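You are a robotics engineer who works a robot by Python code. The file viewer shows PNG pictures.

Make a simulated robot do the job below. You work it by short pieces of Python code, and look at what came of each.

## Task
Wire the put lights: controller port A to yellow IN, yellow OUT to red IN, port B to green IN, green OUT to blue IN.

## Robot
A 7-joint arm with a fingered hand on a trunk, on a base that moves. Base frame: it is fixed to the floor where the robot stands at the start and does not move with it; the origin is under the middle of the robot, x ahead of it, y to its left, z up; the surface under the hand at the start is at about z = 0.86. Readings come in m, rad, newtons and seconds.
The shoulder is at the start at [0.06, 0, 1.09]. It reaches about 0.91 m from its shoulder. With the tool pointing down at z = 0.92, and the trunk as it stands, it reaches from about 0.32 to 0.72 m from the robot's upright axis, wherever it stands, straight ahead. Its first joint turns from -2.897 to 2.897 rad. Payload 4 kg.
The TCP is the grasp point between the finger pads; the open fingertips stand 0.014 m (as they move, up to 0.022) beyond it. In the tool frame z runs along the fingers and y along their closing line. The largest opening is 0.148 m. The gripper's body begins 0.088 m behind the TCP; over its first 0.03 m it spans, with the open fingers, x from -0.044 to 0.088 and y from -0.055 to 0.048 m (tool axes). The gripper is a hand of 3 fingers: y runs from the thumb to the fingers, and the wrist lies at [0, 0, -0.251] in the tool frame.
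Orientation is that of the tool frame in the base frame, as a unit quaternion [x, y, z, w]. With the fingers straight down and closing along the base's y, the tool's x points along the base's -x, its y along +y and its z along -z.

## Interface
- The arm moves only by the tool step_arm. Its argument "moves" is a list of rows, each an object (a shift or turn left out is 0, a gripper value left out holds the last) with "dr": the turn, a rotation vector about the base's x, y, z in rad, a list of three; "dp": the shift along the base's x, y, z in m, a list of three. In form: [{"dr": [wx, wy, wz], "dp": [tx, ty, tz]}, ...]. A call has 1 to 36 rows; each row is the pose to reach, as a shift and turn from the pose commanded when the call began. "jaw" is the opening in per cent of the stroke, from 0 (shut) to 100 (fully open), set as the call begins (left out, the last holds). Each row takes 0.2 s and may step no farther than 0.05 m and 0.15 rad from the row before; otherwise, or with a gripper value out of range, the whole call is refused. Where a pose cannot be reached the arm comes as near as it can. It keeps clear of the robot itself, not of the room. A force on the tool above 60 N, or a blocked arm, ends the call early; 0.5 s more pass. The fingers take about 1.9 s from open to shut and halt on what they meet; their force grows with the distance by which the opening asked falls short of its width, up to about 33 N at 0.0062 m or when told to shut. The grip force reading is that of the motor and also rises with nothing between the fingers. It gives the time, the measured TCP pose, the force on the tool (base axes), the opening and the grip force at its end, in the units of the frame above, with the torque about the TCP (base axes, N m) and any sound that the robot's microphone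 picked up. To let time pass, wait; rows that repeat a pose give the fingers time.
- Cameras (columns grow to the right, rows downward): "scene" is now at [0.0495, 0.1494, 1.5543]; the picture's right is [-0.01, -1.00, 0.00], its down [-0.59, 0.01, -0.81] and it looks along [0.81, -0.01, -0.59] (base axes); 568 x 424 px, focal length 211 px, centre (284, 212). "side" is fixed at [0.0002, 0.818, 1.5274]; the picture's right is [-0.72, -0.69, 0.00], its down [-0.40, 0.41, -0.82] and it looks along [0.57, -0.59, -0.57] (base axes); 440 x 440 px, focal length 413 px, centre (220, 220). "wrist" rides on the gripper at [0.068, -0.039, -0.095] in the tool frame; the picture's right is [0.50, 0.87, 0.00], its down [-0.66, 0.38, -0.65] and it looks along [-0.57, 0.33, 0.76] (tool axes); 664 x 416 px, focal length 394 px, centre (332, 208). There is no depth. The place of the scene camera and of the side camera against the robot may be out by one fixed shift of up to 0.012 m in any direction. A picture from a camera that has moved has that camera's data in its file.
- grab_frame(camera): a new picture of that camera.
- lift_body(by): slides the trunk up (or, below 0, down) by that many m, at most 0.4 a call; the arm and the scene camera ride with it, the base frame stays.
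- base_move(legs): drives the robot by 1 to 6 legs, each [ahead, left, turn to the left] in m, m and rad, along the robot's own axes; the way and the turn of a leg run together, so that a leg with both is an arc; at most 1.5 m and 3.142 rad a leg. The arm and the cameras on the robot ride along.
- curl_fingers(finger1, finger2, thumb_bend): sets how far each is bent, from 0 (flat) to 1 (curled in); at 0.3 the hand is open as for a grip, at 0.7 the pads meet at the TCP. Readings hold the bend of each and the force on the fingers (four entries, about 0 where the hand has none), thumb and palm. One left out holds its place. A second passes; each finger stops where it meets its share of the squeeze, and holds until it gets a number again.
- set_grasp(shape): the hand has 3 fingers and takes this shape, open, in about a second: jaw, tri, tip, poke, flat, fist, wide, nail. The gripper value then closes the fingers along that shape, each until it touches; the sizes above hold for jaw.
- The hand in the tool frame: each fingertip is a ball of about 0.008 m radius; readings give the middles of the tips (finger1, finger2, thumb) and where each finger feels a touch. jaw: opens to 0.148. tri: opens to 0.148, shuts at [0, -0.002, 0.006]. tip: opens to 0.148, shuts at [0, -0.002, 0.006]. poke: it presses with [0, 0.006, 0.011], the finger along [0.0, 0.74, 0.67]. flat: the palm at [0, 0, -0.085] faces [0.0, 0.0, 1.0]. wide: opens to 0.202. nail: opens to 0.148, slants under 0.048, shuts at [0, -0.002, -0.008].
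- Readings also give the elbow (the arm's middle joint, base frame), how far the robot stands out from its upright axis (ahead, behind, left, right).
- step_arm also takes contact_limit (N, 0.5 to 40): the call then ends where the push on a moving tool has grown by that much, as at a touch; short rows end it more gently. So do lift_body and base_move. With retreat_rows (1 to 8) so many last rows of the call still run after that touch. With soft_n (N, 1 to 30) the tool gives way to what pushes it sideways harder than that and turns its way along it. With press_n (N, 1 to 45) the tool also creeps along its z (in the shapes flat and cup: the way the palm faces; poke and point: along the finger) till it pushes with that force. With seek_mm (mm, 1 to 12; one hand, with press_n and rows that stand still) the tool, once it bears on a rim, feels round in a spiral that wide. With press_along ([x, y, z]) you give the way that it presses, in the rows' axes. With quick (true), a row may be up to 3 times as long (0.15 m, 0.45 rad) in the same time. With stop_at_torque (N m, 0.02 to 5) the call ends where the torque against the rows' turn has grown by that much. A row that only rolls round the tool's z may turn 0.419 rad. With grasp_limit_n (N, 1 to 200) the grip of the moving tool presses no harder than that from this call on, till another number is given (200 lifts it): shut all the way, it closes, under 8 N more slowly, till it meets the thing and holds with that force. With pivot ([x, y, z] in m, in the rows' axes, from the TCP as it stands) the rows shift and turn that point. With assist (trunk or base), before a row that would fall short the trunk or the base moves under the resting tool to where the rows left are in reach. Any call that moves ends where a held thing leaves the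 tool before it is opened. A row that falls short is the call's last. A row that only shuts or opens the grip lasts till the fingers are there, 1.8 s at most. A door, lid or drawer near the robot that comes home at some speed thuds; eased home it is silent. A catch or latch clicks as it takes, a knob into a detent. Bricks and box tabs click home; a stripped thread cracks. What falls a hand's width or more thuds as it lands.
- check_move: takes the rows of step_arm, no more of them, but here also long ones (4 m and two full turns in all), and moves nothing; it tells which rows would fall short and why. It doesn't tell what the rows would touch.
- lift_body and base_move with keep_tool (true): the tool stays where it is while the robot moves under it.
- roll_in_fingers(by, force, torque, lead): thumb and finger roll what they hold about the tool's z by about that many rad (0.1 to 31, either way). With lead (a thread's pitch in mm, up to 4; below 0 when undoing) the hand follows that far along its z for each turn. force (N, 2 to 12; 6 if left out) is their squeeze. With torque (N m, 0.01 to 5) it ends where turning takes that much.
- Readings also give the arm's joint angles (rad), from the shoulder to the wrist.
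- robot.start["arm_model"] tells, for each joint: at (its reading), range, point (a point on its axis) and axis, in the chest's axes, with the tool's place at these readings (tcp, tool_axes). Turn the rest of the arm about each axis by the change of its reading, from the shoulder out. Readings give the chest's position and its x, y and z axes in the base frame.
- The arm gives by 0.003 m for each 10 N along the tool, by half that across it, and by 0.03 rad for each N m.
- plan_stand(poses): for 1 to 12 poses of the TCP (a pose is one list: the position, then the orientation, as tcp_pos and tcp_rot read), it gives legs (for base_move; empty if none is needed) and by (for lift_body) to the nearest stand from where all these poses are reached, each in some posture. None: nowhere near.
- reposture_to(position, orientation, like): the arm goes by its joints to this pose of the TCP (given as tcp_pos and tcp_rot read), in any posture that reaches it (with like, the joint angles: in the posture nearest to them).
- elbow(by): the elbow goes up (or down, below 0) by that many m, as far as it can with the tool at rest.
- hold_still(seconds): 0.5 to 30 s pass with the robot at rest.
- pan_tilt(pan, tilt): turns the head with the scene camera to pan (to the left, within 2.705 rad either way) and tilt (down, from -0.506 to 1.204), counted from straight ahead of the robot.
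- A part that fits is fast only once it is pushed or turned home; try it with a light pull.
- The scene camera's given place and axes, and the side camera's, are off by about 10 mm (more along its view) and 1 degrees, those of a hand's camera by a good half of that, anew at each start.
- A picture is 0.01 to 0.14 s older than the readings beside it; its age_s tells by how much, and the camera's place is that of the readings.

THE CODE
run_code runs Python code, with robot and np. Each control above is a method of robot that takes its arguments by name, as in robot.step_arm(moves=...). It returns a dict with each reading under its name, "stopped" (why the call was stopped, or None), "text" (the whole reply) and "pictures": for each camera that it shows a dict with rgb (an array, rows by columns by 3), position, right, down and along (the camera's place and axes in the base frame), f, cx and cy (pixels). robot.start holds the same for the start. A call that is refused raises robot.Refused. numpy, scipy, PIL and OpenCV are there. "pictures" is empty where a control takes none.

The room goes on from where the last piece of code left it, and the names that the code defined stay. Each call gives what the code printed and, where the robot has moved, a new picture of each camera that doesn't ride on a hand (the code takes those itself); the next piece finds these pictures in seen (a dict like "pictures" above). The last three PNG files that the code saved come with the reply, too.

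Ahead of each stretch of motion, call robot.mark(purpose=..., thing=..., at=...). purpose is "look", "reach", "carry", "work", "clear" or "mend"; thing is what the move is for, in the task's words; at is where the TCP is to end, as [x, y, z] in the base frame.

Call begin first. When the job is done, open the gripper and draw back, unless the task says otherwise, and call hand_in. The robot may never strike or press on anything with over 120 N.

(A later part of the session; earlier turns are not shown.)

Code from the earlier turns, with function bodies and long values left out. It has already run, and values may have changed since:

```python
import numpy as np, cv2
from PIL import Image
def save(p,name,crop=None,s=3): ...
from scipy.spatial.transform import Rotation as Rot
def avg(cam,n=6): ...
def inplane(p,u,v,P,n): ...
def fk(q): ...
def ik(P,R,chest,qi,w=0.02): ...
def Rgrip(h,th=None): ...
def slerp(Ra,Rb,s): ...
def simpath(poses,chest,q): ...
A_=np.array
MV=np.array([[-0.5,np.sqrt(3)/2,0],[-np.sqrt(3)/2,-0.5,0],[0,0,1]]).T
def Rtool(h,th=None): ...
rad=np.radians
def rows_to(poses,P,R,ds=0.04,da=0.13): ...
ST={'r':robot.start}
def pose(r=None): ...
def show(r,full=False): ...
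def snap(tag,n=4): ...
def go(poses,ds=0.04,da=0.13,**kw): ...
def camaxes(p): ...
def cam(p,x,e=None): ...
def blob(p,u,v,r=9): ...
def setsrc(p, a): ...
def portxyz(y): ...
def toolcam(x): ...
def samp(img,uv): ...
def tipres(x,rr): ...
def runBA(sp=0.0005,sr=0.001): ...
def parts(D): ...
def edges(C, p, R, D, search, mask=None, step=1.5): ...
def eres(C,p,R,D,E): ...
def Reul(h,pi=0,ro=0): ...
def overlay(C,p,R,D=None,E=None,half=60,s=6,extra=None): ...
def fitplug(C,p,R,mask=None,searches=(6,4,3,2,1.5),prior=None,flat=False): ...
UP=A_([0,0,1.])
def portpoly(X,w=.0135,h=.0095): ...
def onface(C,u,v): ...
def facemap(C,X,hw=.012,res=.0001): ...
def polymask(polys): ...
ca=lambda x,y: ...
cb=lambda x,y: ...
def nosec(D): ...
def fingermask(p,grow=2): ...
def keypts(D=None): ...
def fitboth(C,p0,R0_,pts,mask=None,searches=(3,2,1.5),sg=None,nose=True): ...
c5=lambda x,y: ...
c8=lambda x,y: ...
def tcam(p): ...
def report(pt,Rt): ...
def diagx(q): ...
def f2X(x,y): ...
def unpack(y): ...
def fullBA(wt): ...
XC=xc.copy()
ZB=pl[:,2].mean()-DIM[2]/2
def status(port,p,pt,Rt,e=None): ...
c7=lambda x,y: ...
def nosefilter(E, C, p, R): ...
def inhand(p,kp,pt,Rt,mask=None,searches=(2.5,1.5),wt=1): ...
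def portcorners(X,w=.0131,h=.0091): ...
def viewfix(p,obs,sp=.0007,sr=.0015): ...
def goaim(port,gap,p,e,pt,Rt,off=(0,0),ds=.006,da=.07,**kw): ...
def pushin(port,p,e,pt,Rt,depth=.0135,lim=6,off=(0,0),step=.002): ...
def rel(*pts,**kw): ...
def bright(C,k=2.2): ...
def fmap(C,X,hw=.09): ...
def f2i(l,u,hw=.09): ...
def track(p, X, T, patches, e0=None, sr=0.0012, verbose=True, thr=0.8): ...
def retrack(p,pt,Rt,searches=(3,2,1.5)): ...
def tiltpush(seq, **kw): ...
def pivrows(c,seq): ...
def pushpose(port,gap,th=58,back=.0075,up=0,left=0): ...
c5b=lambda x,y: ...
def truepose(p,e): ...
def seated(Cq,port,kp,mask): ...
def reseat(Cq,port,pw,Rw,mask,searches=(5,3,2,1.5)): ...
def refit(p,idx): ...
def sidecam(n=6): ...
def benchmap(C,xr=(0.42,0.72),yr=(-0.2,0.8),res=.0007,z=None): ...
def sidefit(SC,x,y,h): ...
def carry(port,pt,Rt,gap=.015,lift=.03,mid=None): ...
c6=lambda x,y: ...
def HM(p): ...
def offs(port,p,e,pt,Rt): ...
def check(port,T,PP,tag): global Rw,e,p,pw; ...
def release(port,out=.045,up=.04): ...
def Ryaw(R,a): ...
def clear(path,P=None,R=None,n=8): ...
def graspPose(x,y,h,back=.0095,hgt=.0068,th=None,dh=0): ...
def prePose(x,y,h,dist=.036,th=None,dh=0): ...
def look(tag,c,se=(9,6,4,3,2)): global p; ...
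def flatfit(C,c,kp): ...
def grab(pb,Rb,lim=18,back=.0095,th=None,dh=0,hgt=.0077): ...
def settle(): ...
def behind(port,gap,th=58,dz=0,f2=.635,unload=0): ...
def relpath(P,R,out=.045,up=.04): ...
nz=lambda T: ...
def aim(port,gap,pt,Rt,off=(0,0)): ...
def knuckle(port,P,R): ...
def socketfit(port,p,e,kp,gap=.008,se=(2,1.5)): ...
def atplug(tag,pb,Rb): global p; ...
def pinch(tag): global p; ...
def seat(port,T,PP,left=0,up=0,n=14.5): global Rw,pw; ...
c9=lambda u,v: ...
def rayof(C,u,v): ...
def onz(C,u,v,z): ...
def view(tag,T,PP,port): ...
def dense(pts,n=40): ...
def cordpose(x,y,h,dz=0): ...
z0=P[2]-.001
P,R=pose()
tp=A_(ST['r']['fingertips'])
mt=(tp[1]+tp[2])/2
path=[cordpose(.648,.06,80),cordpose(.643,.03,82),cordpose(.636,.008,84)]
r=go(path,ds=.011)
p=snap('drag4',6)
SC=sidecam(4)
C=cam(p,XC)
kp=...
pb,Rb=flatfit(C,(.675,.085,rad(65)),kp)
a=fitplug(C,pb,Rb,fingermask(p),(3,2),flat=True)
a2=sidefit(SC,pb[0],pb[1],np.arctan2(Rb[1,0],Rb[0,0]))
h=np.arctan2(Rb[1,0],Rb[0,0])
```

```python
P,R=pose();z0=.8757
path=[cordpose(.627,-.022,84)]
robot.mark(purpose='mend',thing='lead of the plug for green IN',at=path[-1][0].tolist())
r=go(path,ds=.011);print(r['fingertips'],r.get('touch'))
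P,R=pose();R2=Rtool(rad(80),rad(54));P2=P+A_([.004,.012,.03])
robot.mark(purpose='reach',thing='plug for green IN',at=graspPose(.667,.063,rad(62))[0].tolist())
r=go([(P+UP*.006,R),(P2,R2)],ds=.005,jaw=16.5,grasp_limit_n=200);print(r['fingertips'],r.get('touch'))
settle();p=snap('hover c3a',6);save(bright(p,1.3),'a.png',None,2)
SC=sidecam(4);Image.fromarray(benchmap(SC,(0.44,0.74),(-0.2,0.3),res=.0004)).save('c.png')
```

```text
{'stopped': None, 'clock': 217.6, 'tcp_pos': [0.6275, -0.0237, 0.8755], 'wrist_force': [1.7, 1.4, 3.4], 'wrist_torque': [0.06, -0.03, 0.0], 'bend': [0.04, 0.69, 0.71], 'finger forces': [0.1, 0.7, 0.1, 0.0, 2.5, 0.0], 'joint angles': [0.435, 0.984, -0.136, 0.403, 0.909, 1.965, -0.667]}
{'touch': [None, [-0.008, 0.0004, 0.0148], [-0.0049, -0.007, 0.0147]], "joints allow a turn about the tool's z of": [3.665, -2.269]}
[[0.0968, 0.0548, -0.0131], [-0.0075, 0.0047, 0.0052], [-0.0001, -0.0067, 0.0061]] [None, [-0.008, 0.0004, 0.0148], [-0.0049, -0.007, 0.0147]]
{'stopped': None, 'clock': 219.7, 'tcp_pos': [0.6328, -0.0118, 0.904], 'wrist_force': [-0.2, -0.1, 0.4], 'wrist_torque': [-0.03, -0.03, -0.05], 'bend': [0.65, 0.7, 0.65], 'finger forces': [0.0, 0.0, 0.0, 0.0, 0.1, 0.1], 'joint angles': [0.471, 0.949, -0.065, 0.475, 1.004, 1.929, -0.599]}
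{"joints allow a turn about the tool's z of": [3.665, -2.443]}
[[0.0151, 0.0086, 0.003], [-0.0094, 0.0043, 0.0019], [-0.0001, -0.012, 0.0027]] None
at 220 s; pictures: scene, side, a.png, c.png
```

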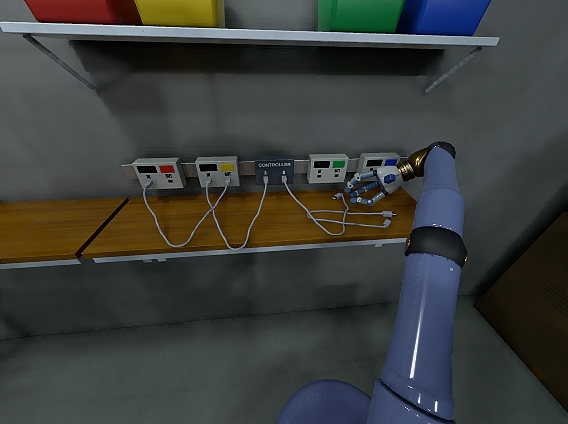

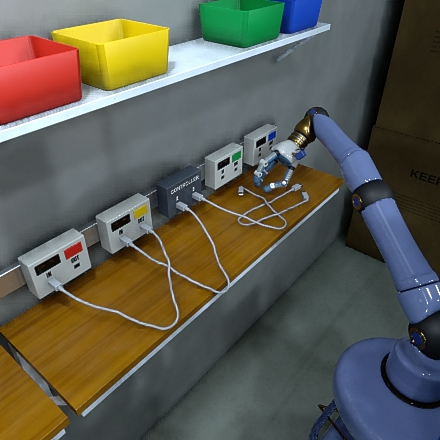

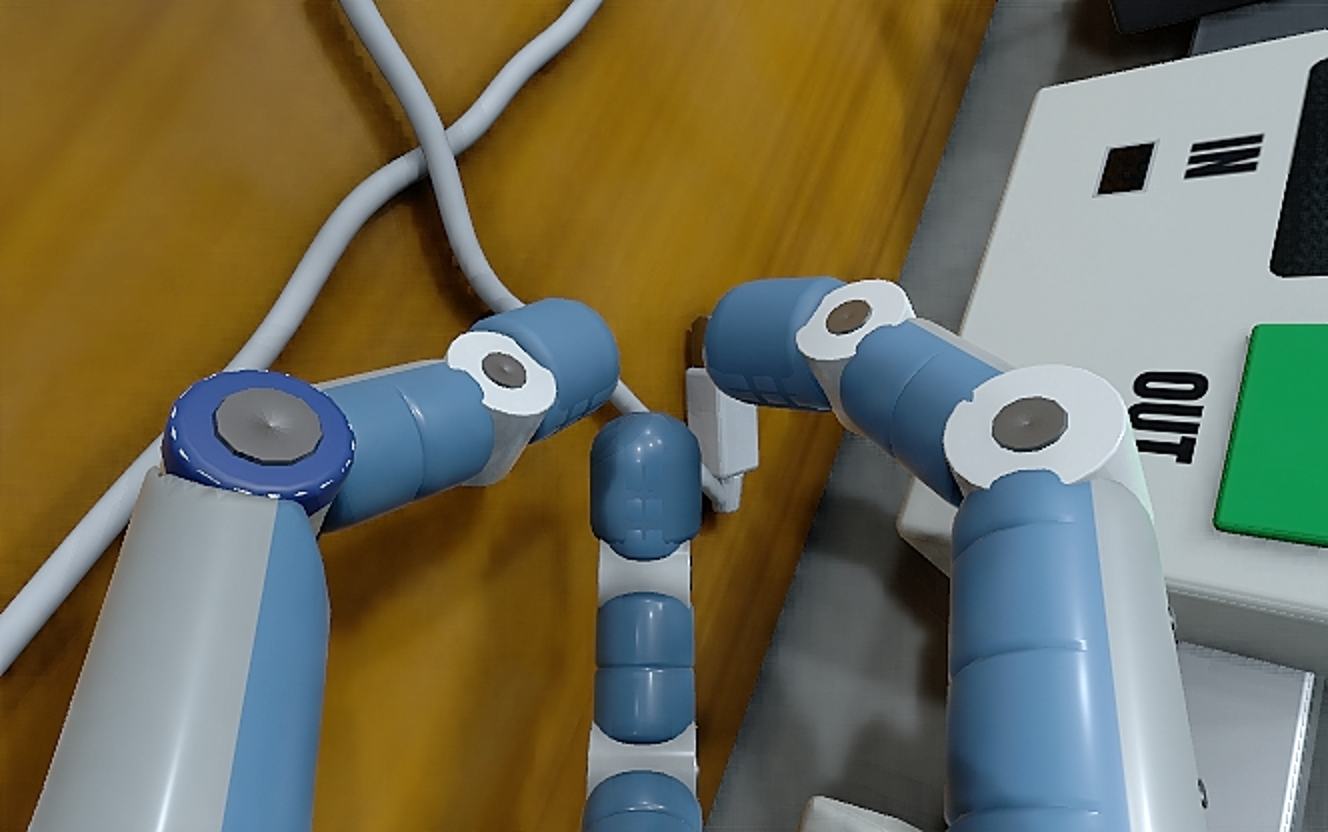

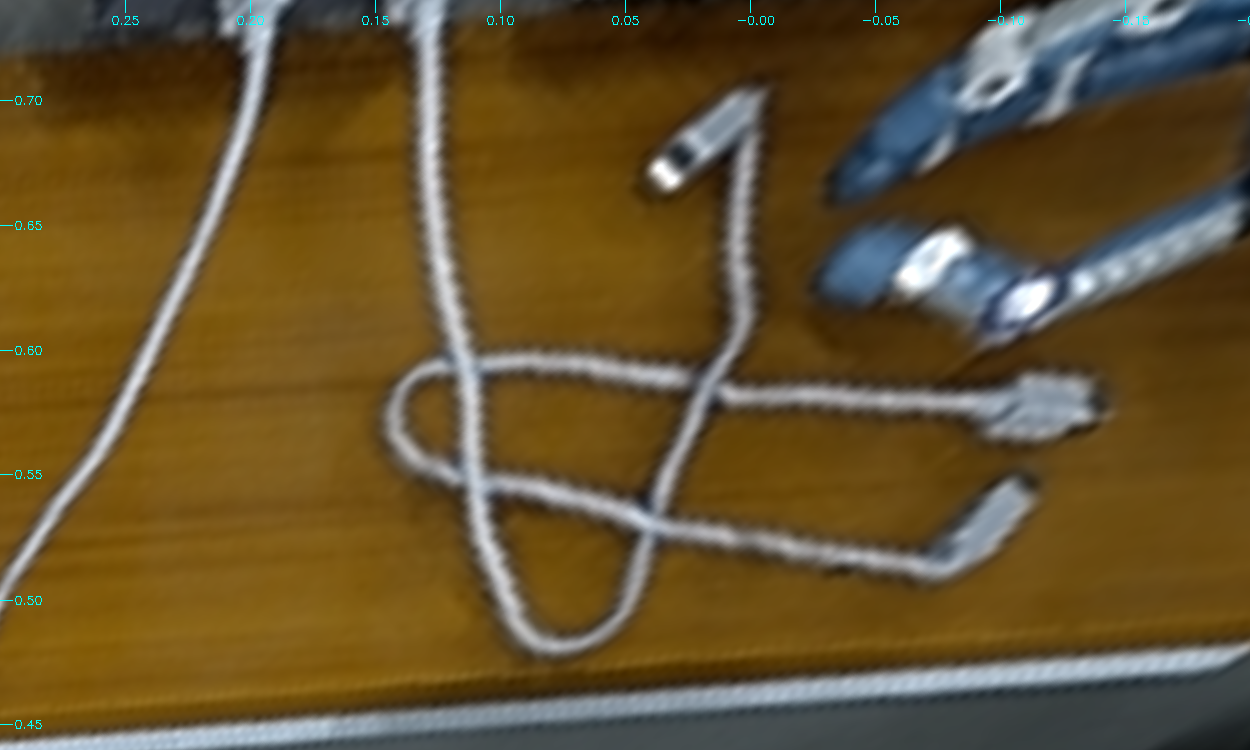

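```python
P,R=pose();Rk=Rtool(rad(10),rad(30));mt=MV@A_([0,.0055,.006])
def hookpose(x,y,hz): return A_([x,y,ZB+hz])-Rk@mt,Rk
path=[(A_([.59,.015,.935]),slerp(R,Rk,.4)),(hookpose(.525,.062,.05)[0],slerp(R,Rk,.92)),hookpose(.509,.069,.022)]
rows=rows_to(path,P,R,.03,.13);print(len(rows),robot.check_move(moves=rows)['text'][:200]);clear(path,P,R)
robot.mark(purpose='mend',thing='loop of the lead for green IN',at=hookpose(.458,.074,.007)[0].tolist())
r=go(path,ds=.03,da=.13,jaw=4.5);print(r['fingertips'])
settle();p=snap('hook0',4);C=cam(p,XC)
P,R=pose();print([np.round(P+R@A_(t)-[0,0,ZB],4) for t in r['fingertips']])
save(bright(p,1.3),'a.png',None,2)
im=benchmap(C,(0.42,0.62),(-0.04,0.18),res=.00025,z=ZB+.0025)
for t in r['fingertips']:
    X=P+R@A_(t);cv2.circle(im,(int((.18-X[1])/.00025),int((.62-X[0])/.00025)),32,(255,0,0),1)
Image.fromarray(im).save('b.png')
```

```text
12 every row is in reach
fingertips at the last pose, as now bent (base frame): [[0.527, 0.073, 0.898], [0.508, 0.061, 0.888], [0.505, 0.08, 0.886]]
clearance mm {'cam': 129, 'body': 36, 'flange': 61, 'wrist': 78, 'k_th': 105, 'k_f1': 51, 'k_f2': 21, 'k2_f1': 49, 'k2_th': 89, 'k2_f2': 39}
{'stopped': None, 'clock': 222.6, 'tcp_pos': [0.509, 0.0692, 0.8917], 'wrist_force': [-0.9, -0.6, 1.0], 'wrist_torque': [-0.01, -0.01, 0.01], 'bend': [0.68, 0.68, 0.68], 'finger forces': [0.0, 0.1, 0.0, 0.0, 0.1, 0.1], 'joint angles': [0.065, -0.099, -0.009, 1.874, 0.154, 0.862, 0.731]}
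{"joints allow a turn about the tool's z of": [2.269, -3.84]}
[[0.0102, 0.0049, 0.0061], [-0.0092, 0.0063, 0.0052], [0.0003, -0.0107, 0.0057]]
[array([0.5215, 0.0723, 0.0299]), array([0.5092, 0.059 , 0.0227]), array([0.5058, 0.0782, 0.022 ])]
at 223 s; pictures: scene, side, a.png, b.png
```

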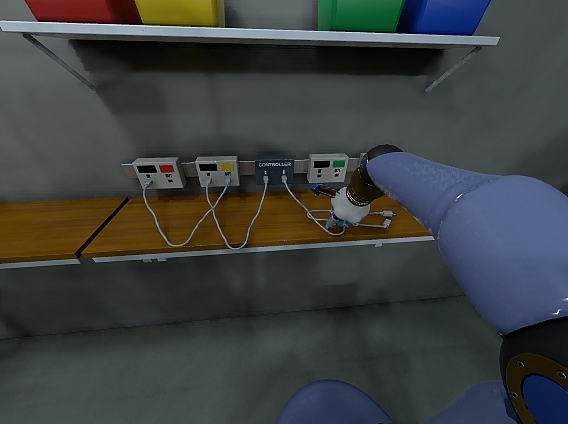

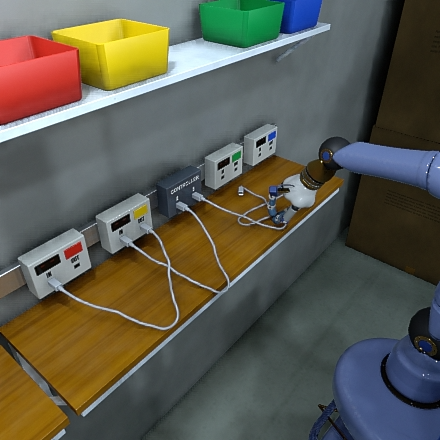

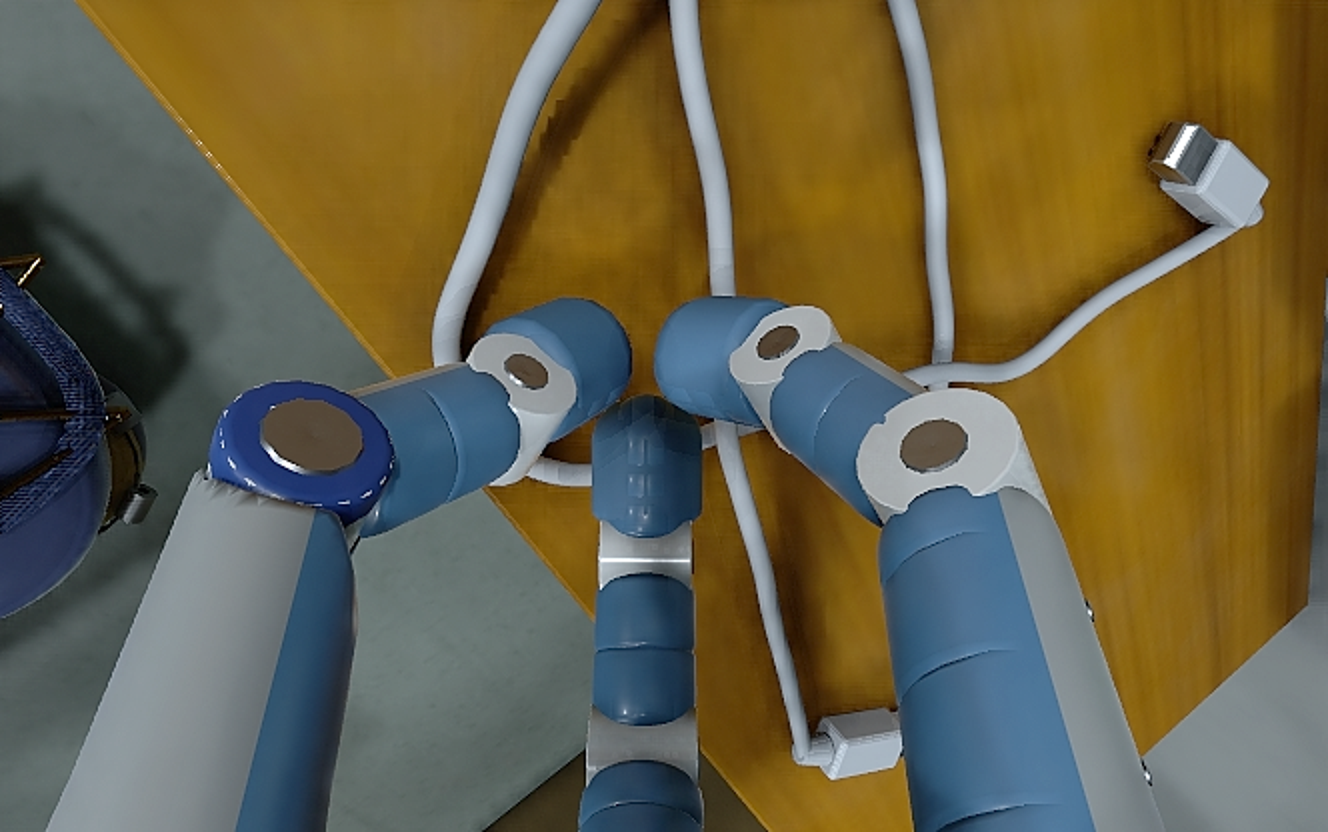

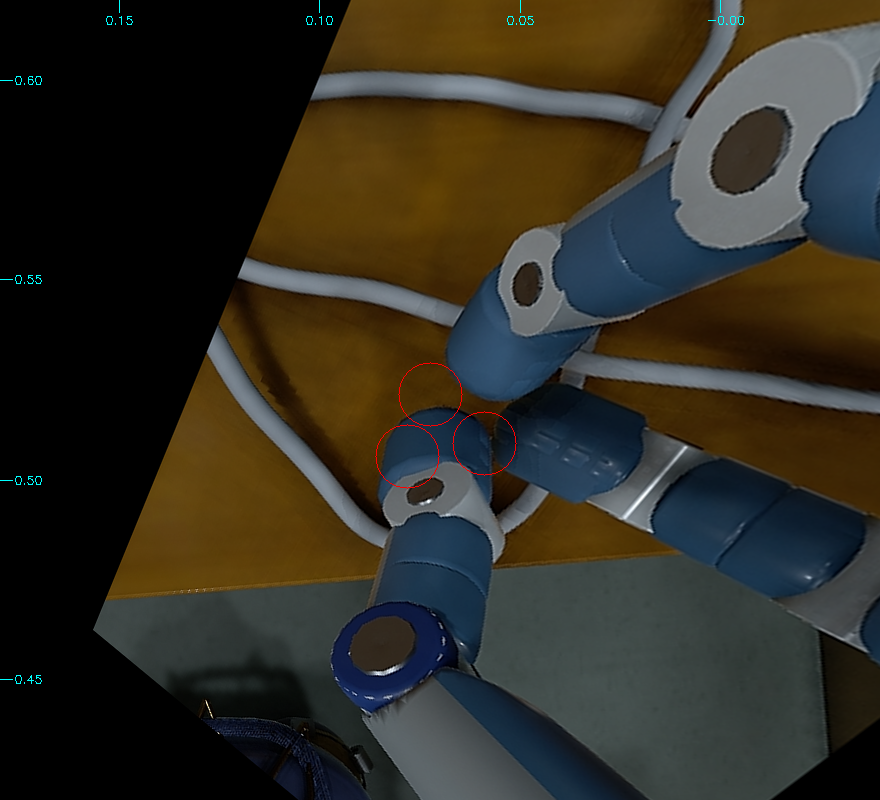

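```python
import inspect
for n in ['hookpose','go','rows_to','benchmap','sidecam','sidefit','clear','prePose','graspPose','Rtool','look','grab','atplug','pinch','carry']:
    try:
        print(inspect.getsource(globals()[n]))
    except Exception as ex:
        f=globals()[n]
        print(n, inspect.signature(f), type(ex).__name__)
SC=sidecam()
m=benchmap(SC,(0.44,0.74),(-0.2,0.3),res=.0004)
print(type(m))
print(pose())
```

```text
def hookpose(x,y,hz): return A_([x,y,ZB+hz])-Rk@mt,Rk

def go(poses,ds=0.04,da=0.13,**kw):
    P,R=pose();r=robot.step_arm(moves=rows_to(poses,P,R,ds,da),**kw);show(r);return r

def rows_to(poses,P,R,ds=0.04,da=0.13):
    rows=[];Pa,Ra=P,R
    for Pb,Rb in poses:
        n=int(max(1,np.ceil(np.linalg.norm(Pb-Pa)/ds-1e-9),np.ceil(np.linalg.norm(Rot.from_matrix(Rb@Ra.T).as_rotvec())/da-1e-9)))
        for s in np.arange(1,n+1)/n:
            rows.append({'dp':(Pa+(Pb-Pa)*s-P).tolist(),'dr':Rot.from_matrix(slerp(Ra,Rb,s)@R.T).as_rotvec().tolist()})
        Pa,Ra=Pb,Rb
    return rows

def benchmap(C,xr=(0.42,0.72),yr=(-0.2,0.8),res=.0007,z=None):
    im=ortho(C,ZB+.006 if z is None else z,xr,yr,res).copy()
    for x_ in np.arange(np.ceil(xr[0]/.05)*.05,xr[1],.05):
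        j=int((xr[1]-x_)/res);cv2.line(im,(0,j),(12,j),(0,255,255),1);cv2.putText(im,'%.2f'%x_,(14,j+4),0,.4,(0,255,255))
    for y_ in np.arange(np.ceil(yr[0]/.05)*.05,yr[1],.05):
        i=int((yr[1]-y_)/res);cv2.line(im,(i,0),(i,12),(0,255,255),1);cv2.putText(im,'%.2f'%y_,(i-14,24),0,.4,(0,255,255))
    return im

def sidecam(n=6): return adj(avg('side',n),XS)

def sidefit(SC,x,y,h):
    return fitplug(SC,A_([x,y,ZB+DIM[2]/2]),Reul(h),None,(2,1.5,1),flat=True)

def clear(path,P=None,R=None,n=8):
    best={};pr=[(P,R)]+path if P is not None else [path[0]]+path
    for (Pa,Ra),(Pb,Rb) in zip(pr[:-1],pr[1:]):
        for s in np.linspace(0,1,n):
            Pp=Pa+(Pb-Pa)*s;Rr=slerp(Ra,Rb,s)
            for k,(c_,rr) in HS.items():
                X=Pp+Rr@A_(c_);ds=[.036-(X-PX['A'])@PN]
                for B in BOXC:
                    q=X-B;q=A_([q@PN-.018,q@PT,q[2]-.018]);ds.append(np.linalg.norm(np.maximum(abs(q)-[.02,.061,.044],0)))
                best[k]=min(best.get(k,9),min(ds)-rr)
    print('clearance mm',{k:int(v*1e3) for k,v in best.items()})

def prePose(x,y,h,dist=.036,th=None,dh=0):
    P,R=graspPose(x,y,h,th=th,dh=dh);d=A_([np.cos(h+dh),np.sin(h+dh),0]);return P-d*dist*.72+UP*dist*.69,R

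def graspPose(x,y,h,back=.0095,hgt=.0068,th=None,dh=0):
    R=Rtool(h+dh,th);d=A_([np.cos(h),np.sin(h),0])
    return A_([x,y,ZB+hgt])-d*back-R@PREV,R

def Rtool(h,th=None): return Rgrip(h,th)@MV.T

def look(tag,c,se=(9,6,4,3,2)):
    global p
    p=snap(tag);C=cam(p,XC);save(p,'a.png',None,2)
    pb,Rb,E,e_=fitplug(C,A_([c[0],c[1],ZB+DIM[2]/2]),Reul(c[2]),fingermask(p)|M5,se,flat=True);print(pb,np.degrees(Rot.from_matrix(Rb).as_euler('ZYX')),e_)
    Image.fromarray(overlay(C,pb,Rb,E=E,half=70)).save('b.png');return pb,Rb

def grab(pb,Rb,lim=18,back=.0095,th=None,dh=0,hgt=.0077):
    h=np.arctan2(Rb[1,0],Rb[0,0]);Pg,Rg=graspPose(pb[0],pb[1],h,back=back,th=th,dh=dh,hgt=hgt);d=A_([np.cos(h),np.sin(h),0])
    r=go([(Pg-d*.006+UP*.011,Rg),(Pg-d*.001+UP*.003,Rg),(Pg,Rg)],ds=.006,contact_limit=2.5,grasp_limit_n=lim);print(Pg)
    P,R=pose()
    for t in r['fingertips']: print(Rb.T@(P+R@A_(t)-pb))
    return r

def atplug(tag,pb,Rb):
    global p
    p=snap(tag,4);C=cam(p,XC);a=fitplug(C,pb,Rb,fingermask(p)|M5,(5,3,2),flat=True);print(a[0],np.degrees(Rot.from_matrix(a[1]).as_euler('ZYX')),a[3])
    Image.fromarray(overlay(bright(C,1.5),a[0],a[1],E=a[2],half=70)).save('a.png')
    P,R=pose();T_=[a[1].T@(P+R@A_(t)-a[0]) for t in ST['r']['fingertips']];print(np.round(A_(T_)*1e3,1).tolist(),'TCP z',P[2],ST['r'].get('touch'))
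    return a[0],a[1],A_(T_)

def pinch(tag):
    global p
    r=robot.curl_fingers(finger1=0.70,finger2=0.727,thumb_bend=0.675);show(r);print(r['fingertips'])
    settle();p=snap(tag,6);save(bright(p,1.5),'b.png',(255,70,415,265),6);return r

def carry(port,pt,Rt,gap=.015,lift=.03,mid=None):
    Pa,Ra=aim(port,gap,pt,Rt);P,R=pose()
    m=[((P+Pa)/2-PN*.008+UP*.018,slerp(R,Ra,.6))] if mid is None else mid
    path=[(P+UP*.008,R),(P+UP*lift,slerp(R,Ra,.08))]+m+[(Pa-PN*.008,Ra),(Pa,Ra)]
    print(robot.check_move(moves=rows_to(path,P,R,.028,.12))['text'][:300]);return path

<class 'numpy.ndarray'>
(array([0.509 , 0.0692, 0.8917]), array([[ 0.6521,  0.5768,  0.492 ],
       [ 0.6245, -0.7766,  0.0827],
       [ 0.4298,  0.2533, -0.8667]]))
at 223 s; pictures: none, as the robot has not moved
```

```python
Image.fromarray(m).save('a.png')
p=snap('h0',4); save(bright(p,1.3),'b.png',None,2)
print(mt, Rk)
print(ST['r']['fingertips'])
```

```text
[-0.0048 -0.0027  0.006 ] [[ 0.6518  0.5768  0.4924]
 [ 0.6226 -0.7777  0.0868]
 [ 0.433   0.25   -0.866 ]]
[[0.0102, 0.0049, 0.0061], [-0.0092, 0.0063, 0.0052], [0.0003, -0.0107, 0.0057]]
at 223 s; pictures: a.png, b.png
```

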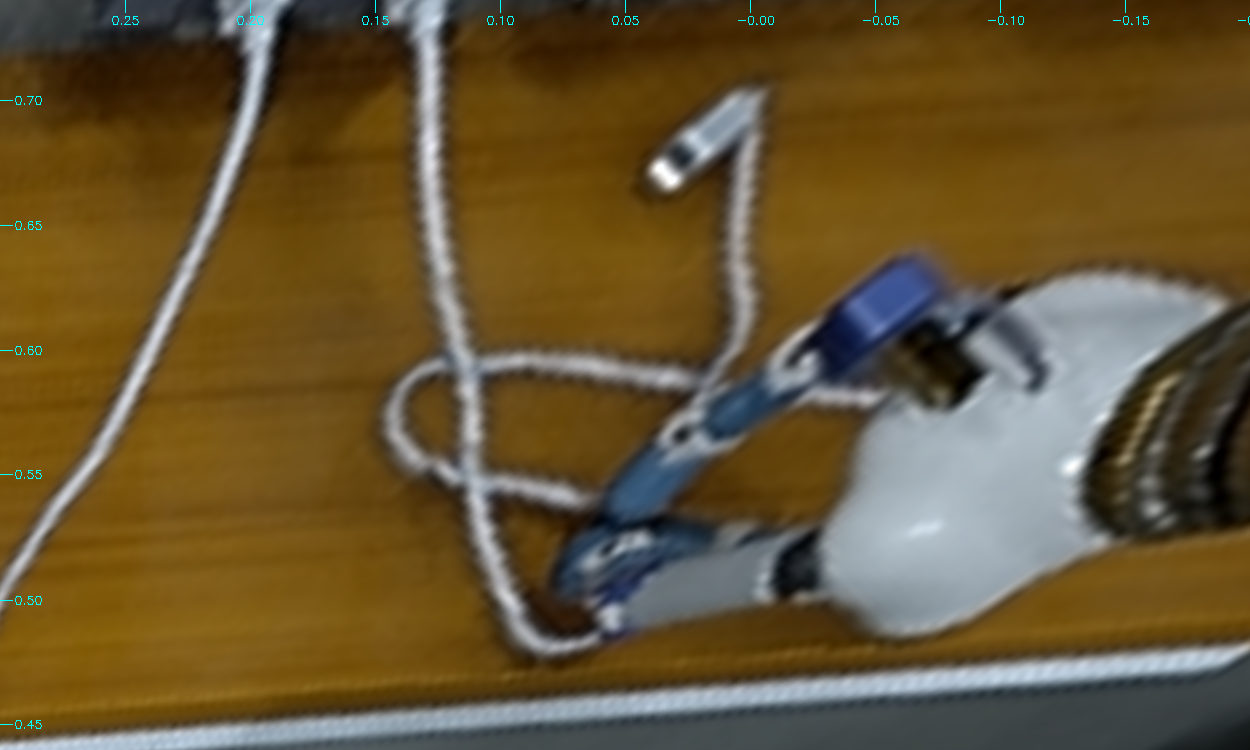

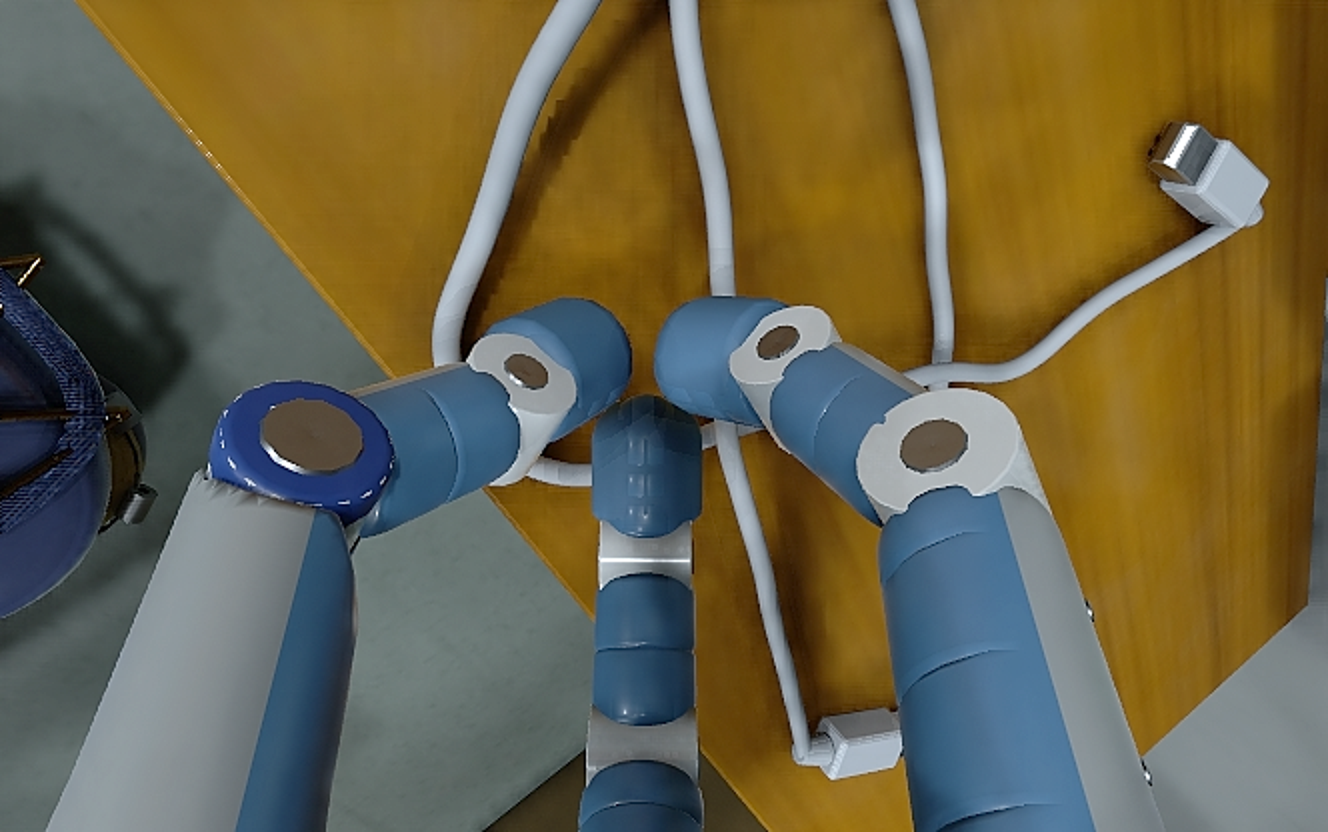

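```python
robot.mark(purpose="mend",thing="cable from port B (draw its free plug out from under the green box)",at=hookpose(.458,.074,.005)[0].tolist())
r=go([hookpose(.507,.070,.014),hookpose(.503,.070,.0075)],ds=.008,contact_limit=4)
print(r['stopped'])
r=go([hookpose(.485,.072,.0075),hookpose(.472,.073,.0065),hookpose(.458,.074,.005)],ds=.007,contact_limit=7)
SC=sidecam();Image.fromarray(benchmap(SC,(0.42,0.74),(-0.2,0.3),res=.0004)).save('a.png')
p=snap('h1',4); save(bright(p,1.3),'b.png',None,2)
```

```text
{'stopped': None, 'clock': 223.7, 'tcp_pos': [0.5058, 0.0714, 0.8777], 'wrist_force': [0.2, -0.7, 0.5], 'wrist_torque': [0.0, -0.02, -0.01], 'bend': [0.68, 0.68, 0.68], 'finger forces': [0.1, 0.0, 0.0, 0.0, 0.9, 0.1], 'joint angles': [0.063, -0.105, -0.01, 1.925, 0.169, 0.82, 0.717]}
{'touch': [None, None, [-0.0049, -0.0118, 0.0144]], "joints allow a turn about the tool's z of": [2.269, -3.84]}
None
{'stopped': "stopped in row 8: the force on the tool changed by as much as was asked; the commanded pose now lies on the row's line, as far along as the tool got", 'clock': 226.0, 'tcp_pos': [0.4709, 0.0731, 0.8761], 'wrist_force': [0.9, 0.4, -0.1], 'wrist_torque': [0.03, 0.01, -0.02], 'bend': [0.68, 0.69, 0.67], 'finger forces': [0.0, 0.1, 0.0, 0.0, 0.0, 0.0], 'joint angles': [0.066, -0.211, -0.007, 2.032, 0.161, 0.812, 0.726]}
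{"joints allow a turn about the tool's z of": [2.443, -4.887], 'stopped in row 8': "the force on the tool changed by as much as was asked; the commanded pose now lies on the row's line, as far along as the tool got"}
at 226 s; pictures: scene, side, a.png, b.png
```

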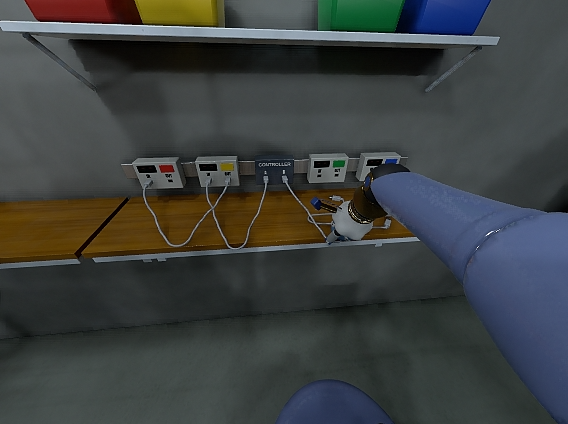

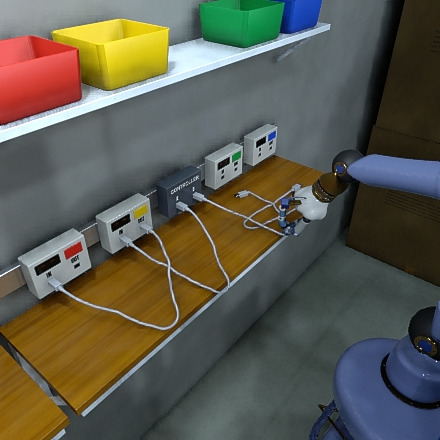

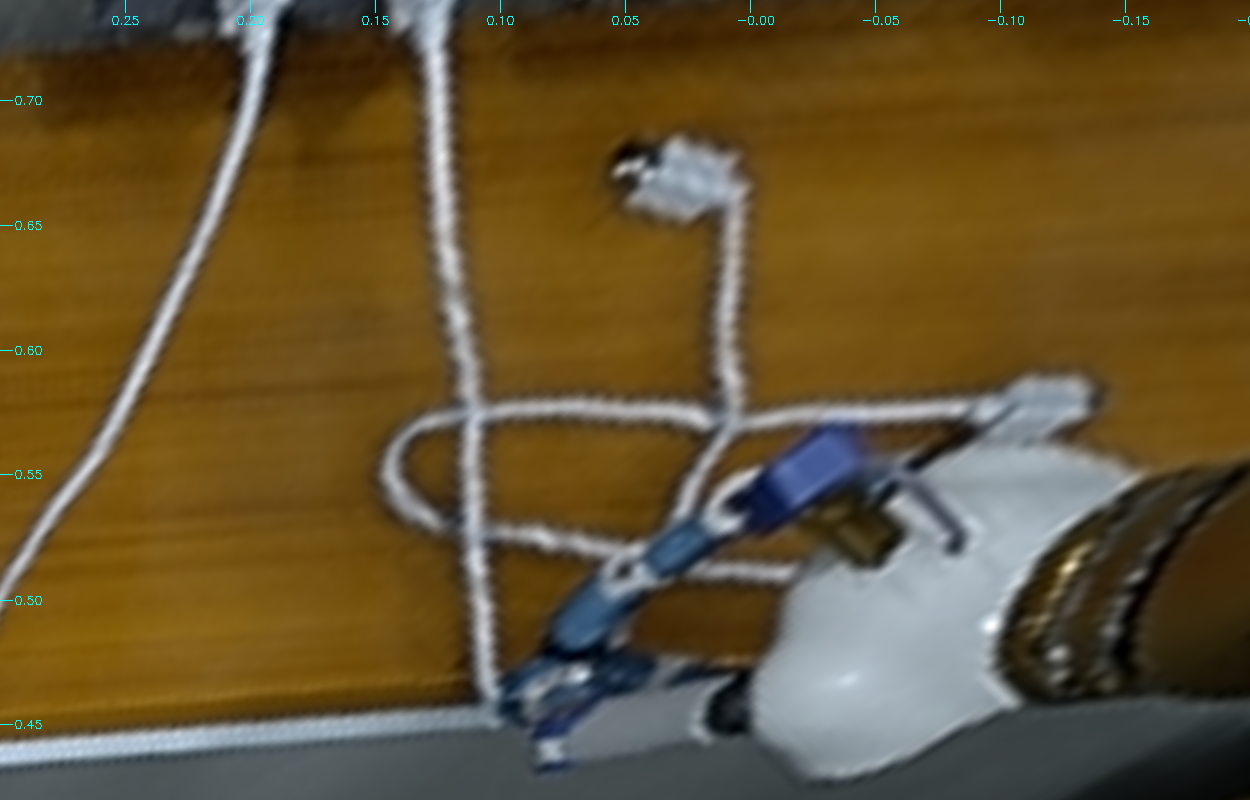

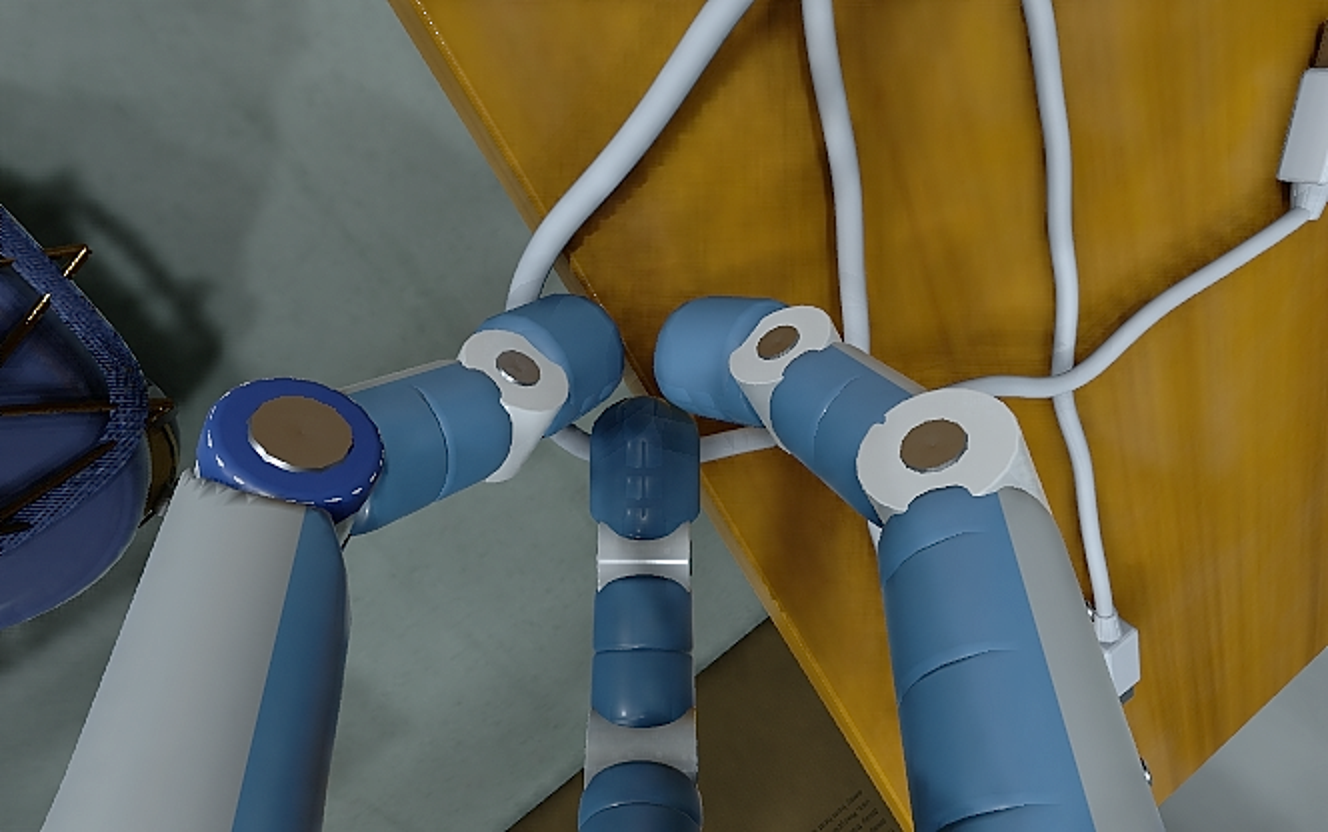

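```python
P,R=pose();print(P,hookpose(.458,.074,.005)[0])
robot.mark(purpose="mend",thing="cable from port B (draw its free plug out from under the green box)",at=(P+A_([-.016,0,0])).tolist())
r=go([(P+A_([-.016,0,0.0]),R)],ds=.006,contact_limit=8)
SC=sidecam();Image.fromarray(benchmap(SC,(0.42,0.74),(-0.2,0.3),res=.0004)).save('a.png')
p=snap('h2',4); save(bright(p,1.3),'b.png',None,2)
```

```text
[0.4709 0.0731 0.8761] [0.4597 0.0743 0.8751]
{'stopped': None, 'clock': 227.1, 'tcp_pos': [0.4542, 0.0723, 0.8783], 'wrist_force': [1.4, -0.4, 0.7], 'wrist_torque': [0.0, 0.0, 0.02], 'bend': [0.68, 0.68, 0.68], 'finger forces': [0.0, 0.1, 0.0, 0.0, 0.0, 0.0], 'joint angles': [0.068, -0.26, -0.009, 2.068, 0.161, 0.829, 0.726]}
{"joints allow a turn about the tool's z of": [2.443, -4.887]}
at 227 s; pictures: scene, side, a.png, b.png
```

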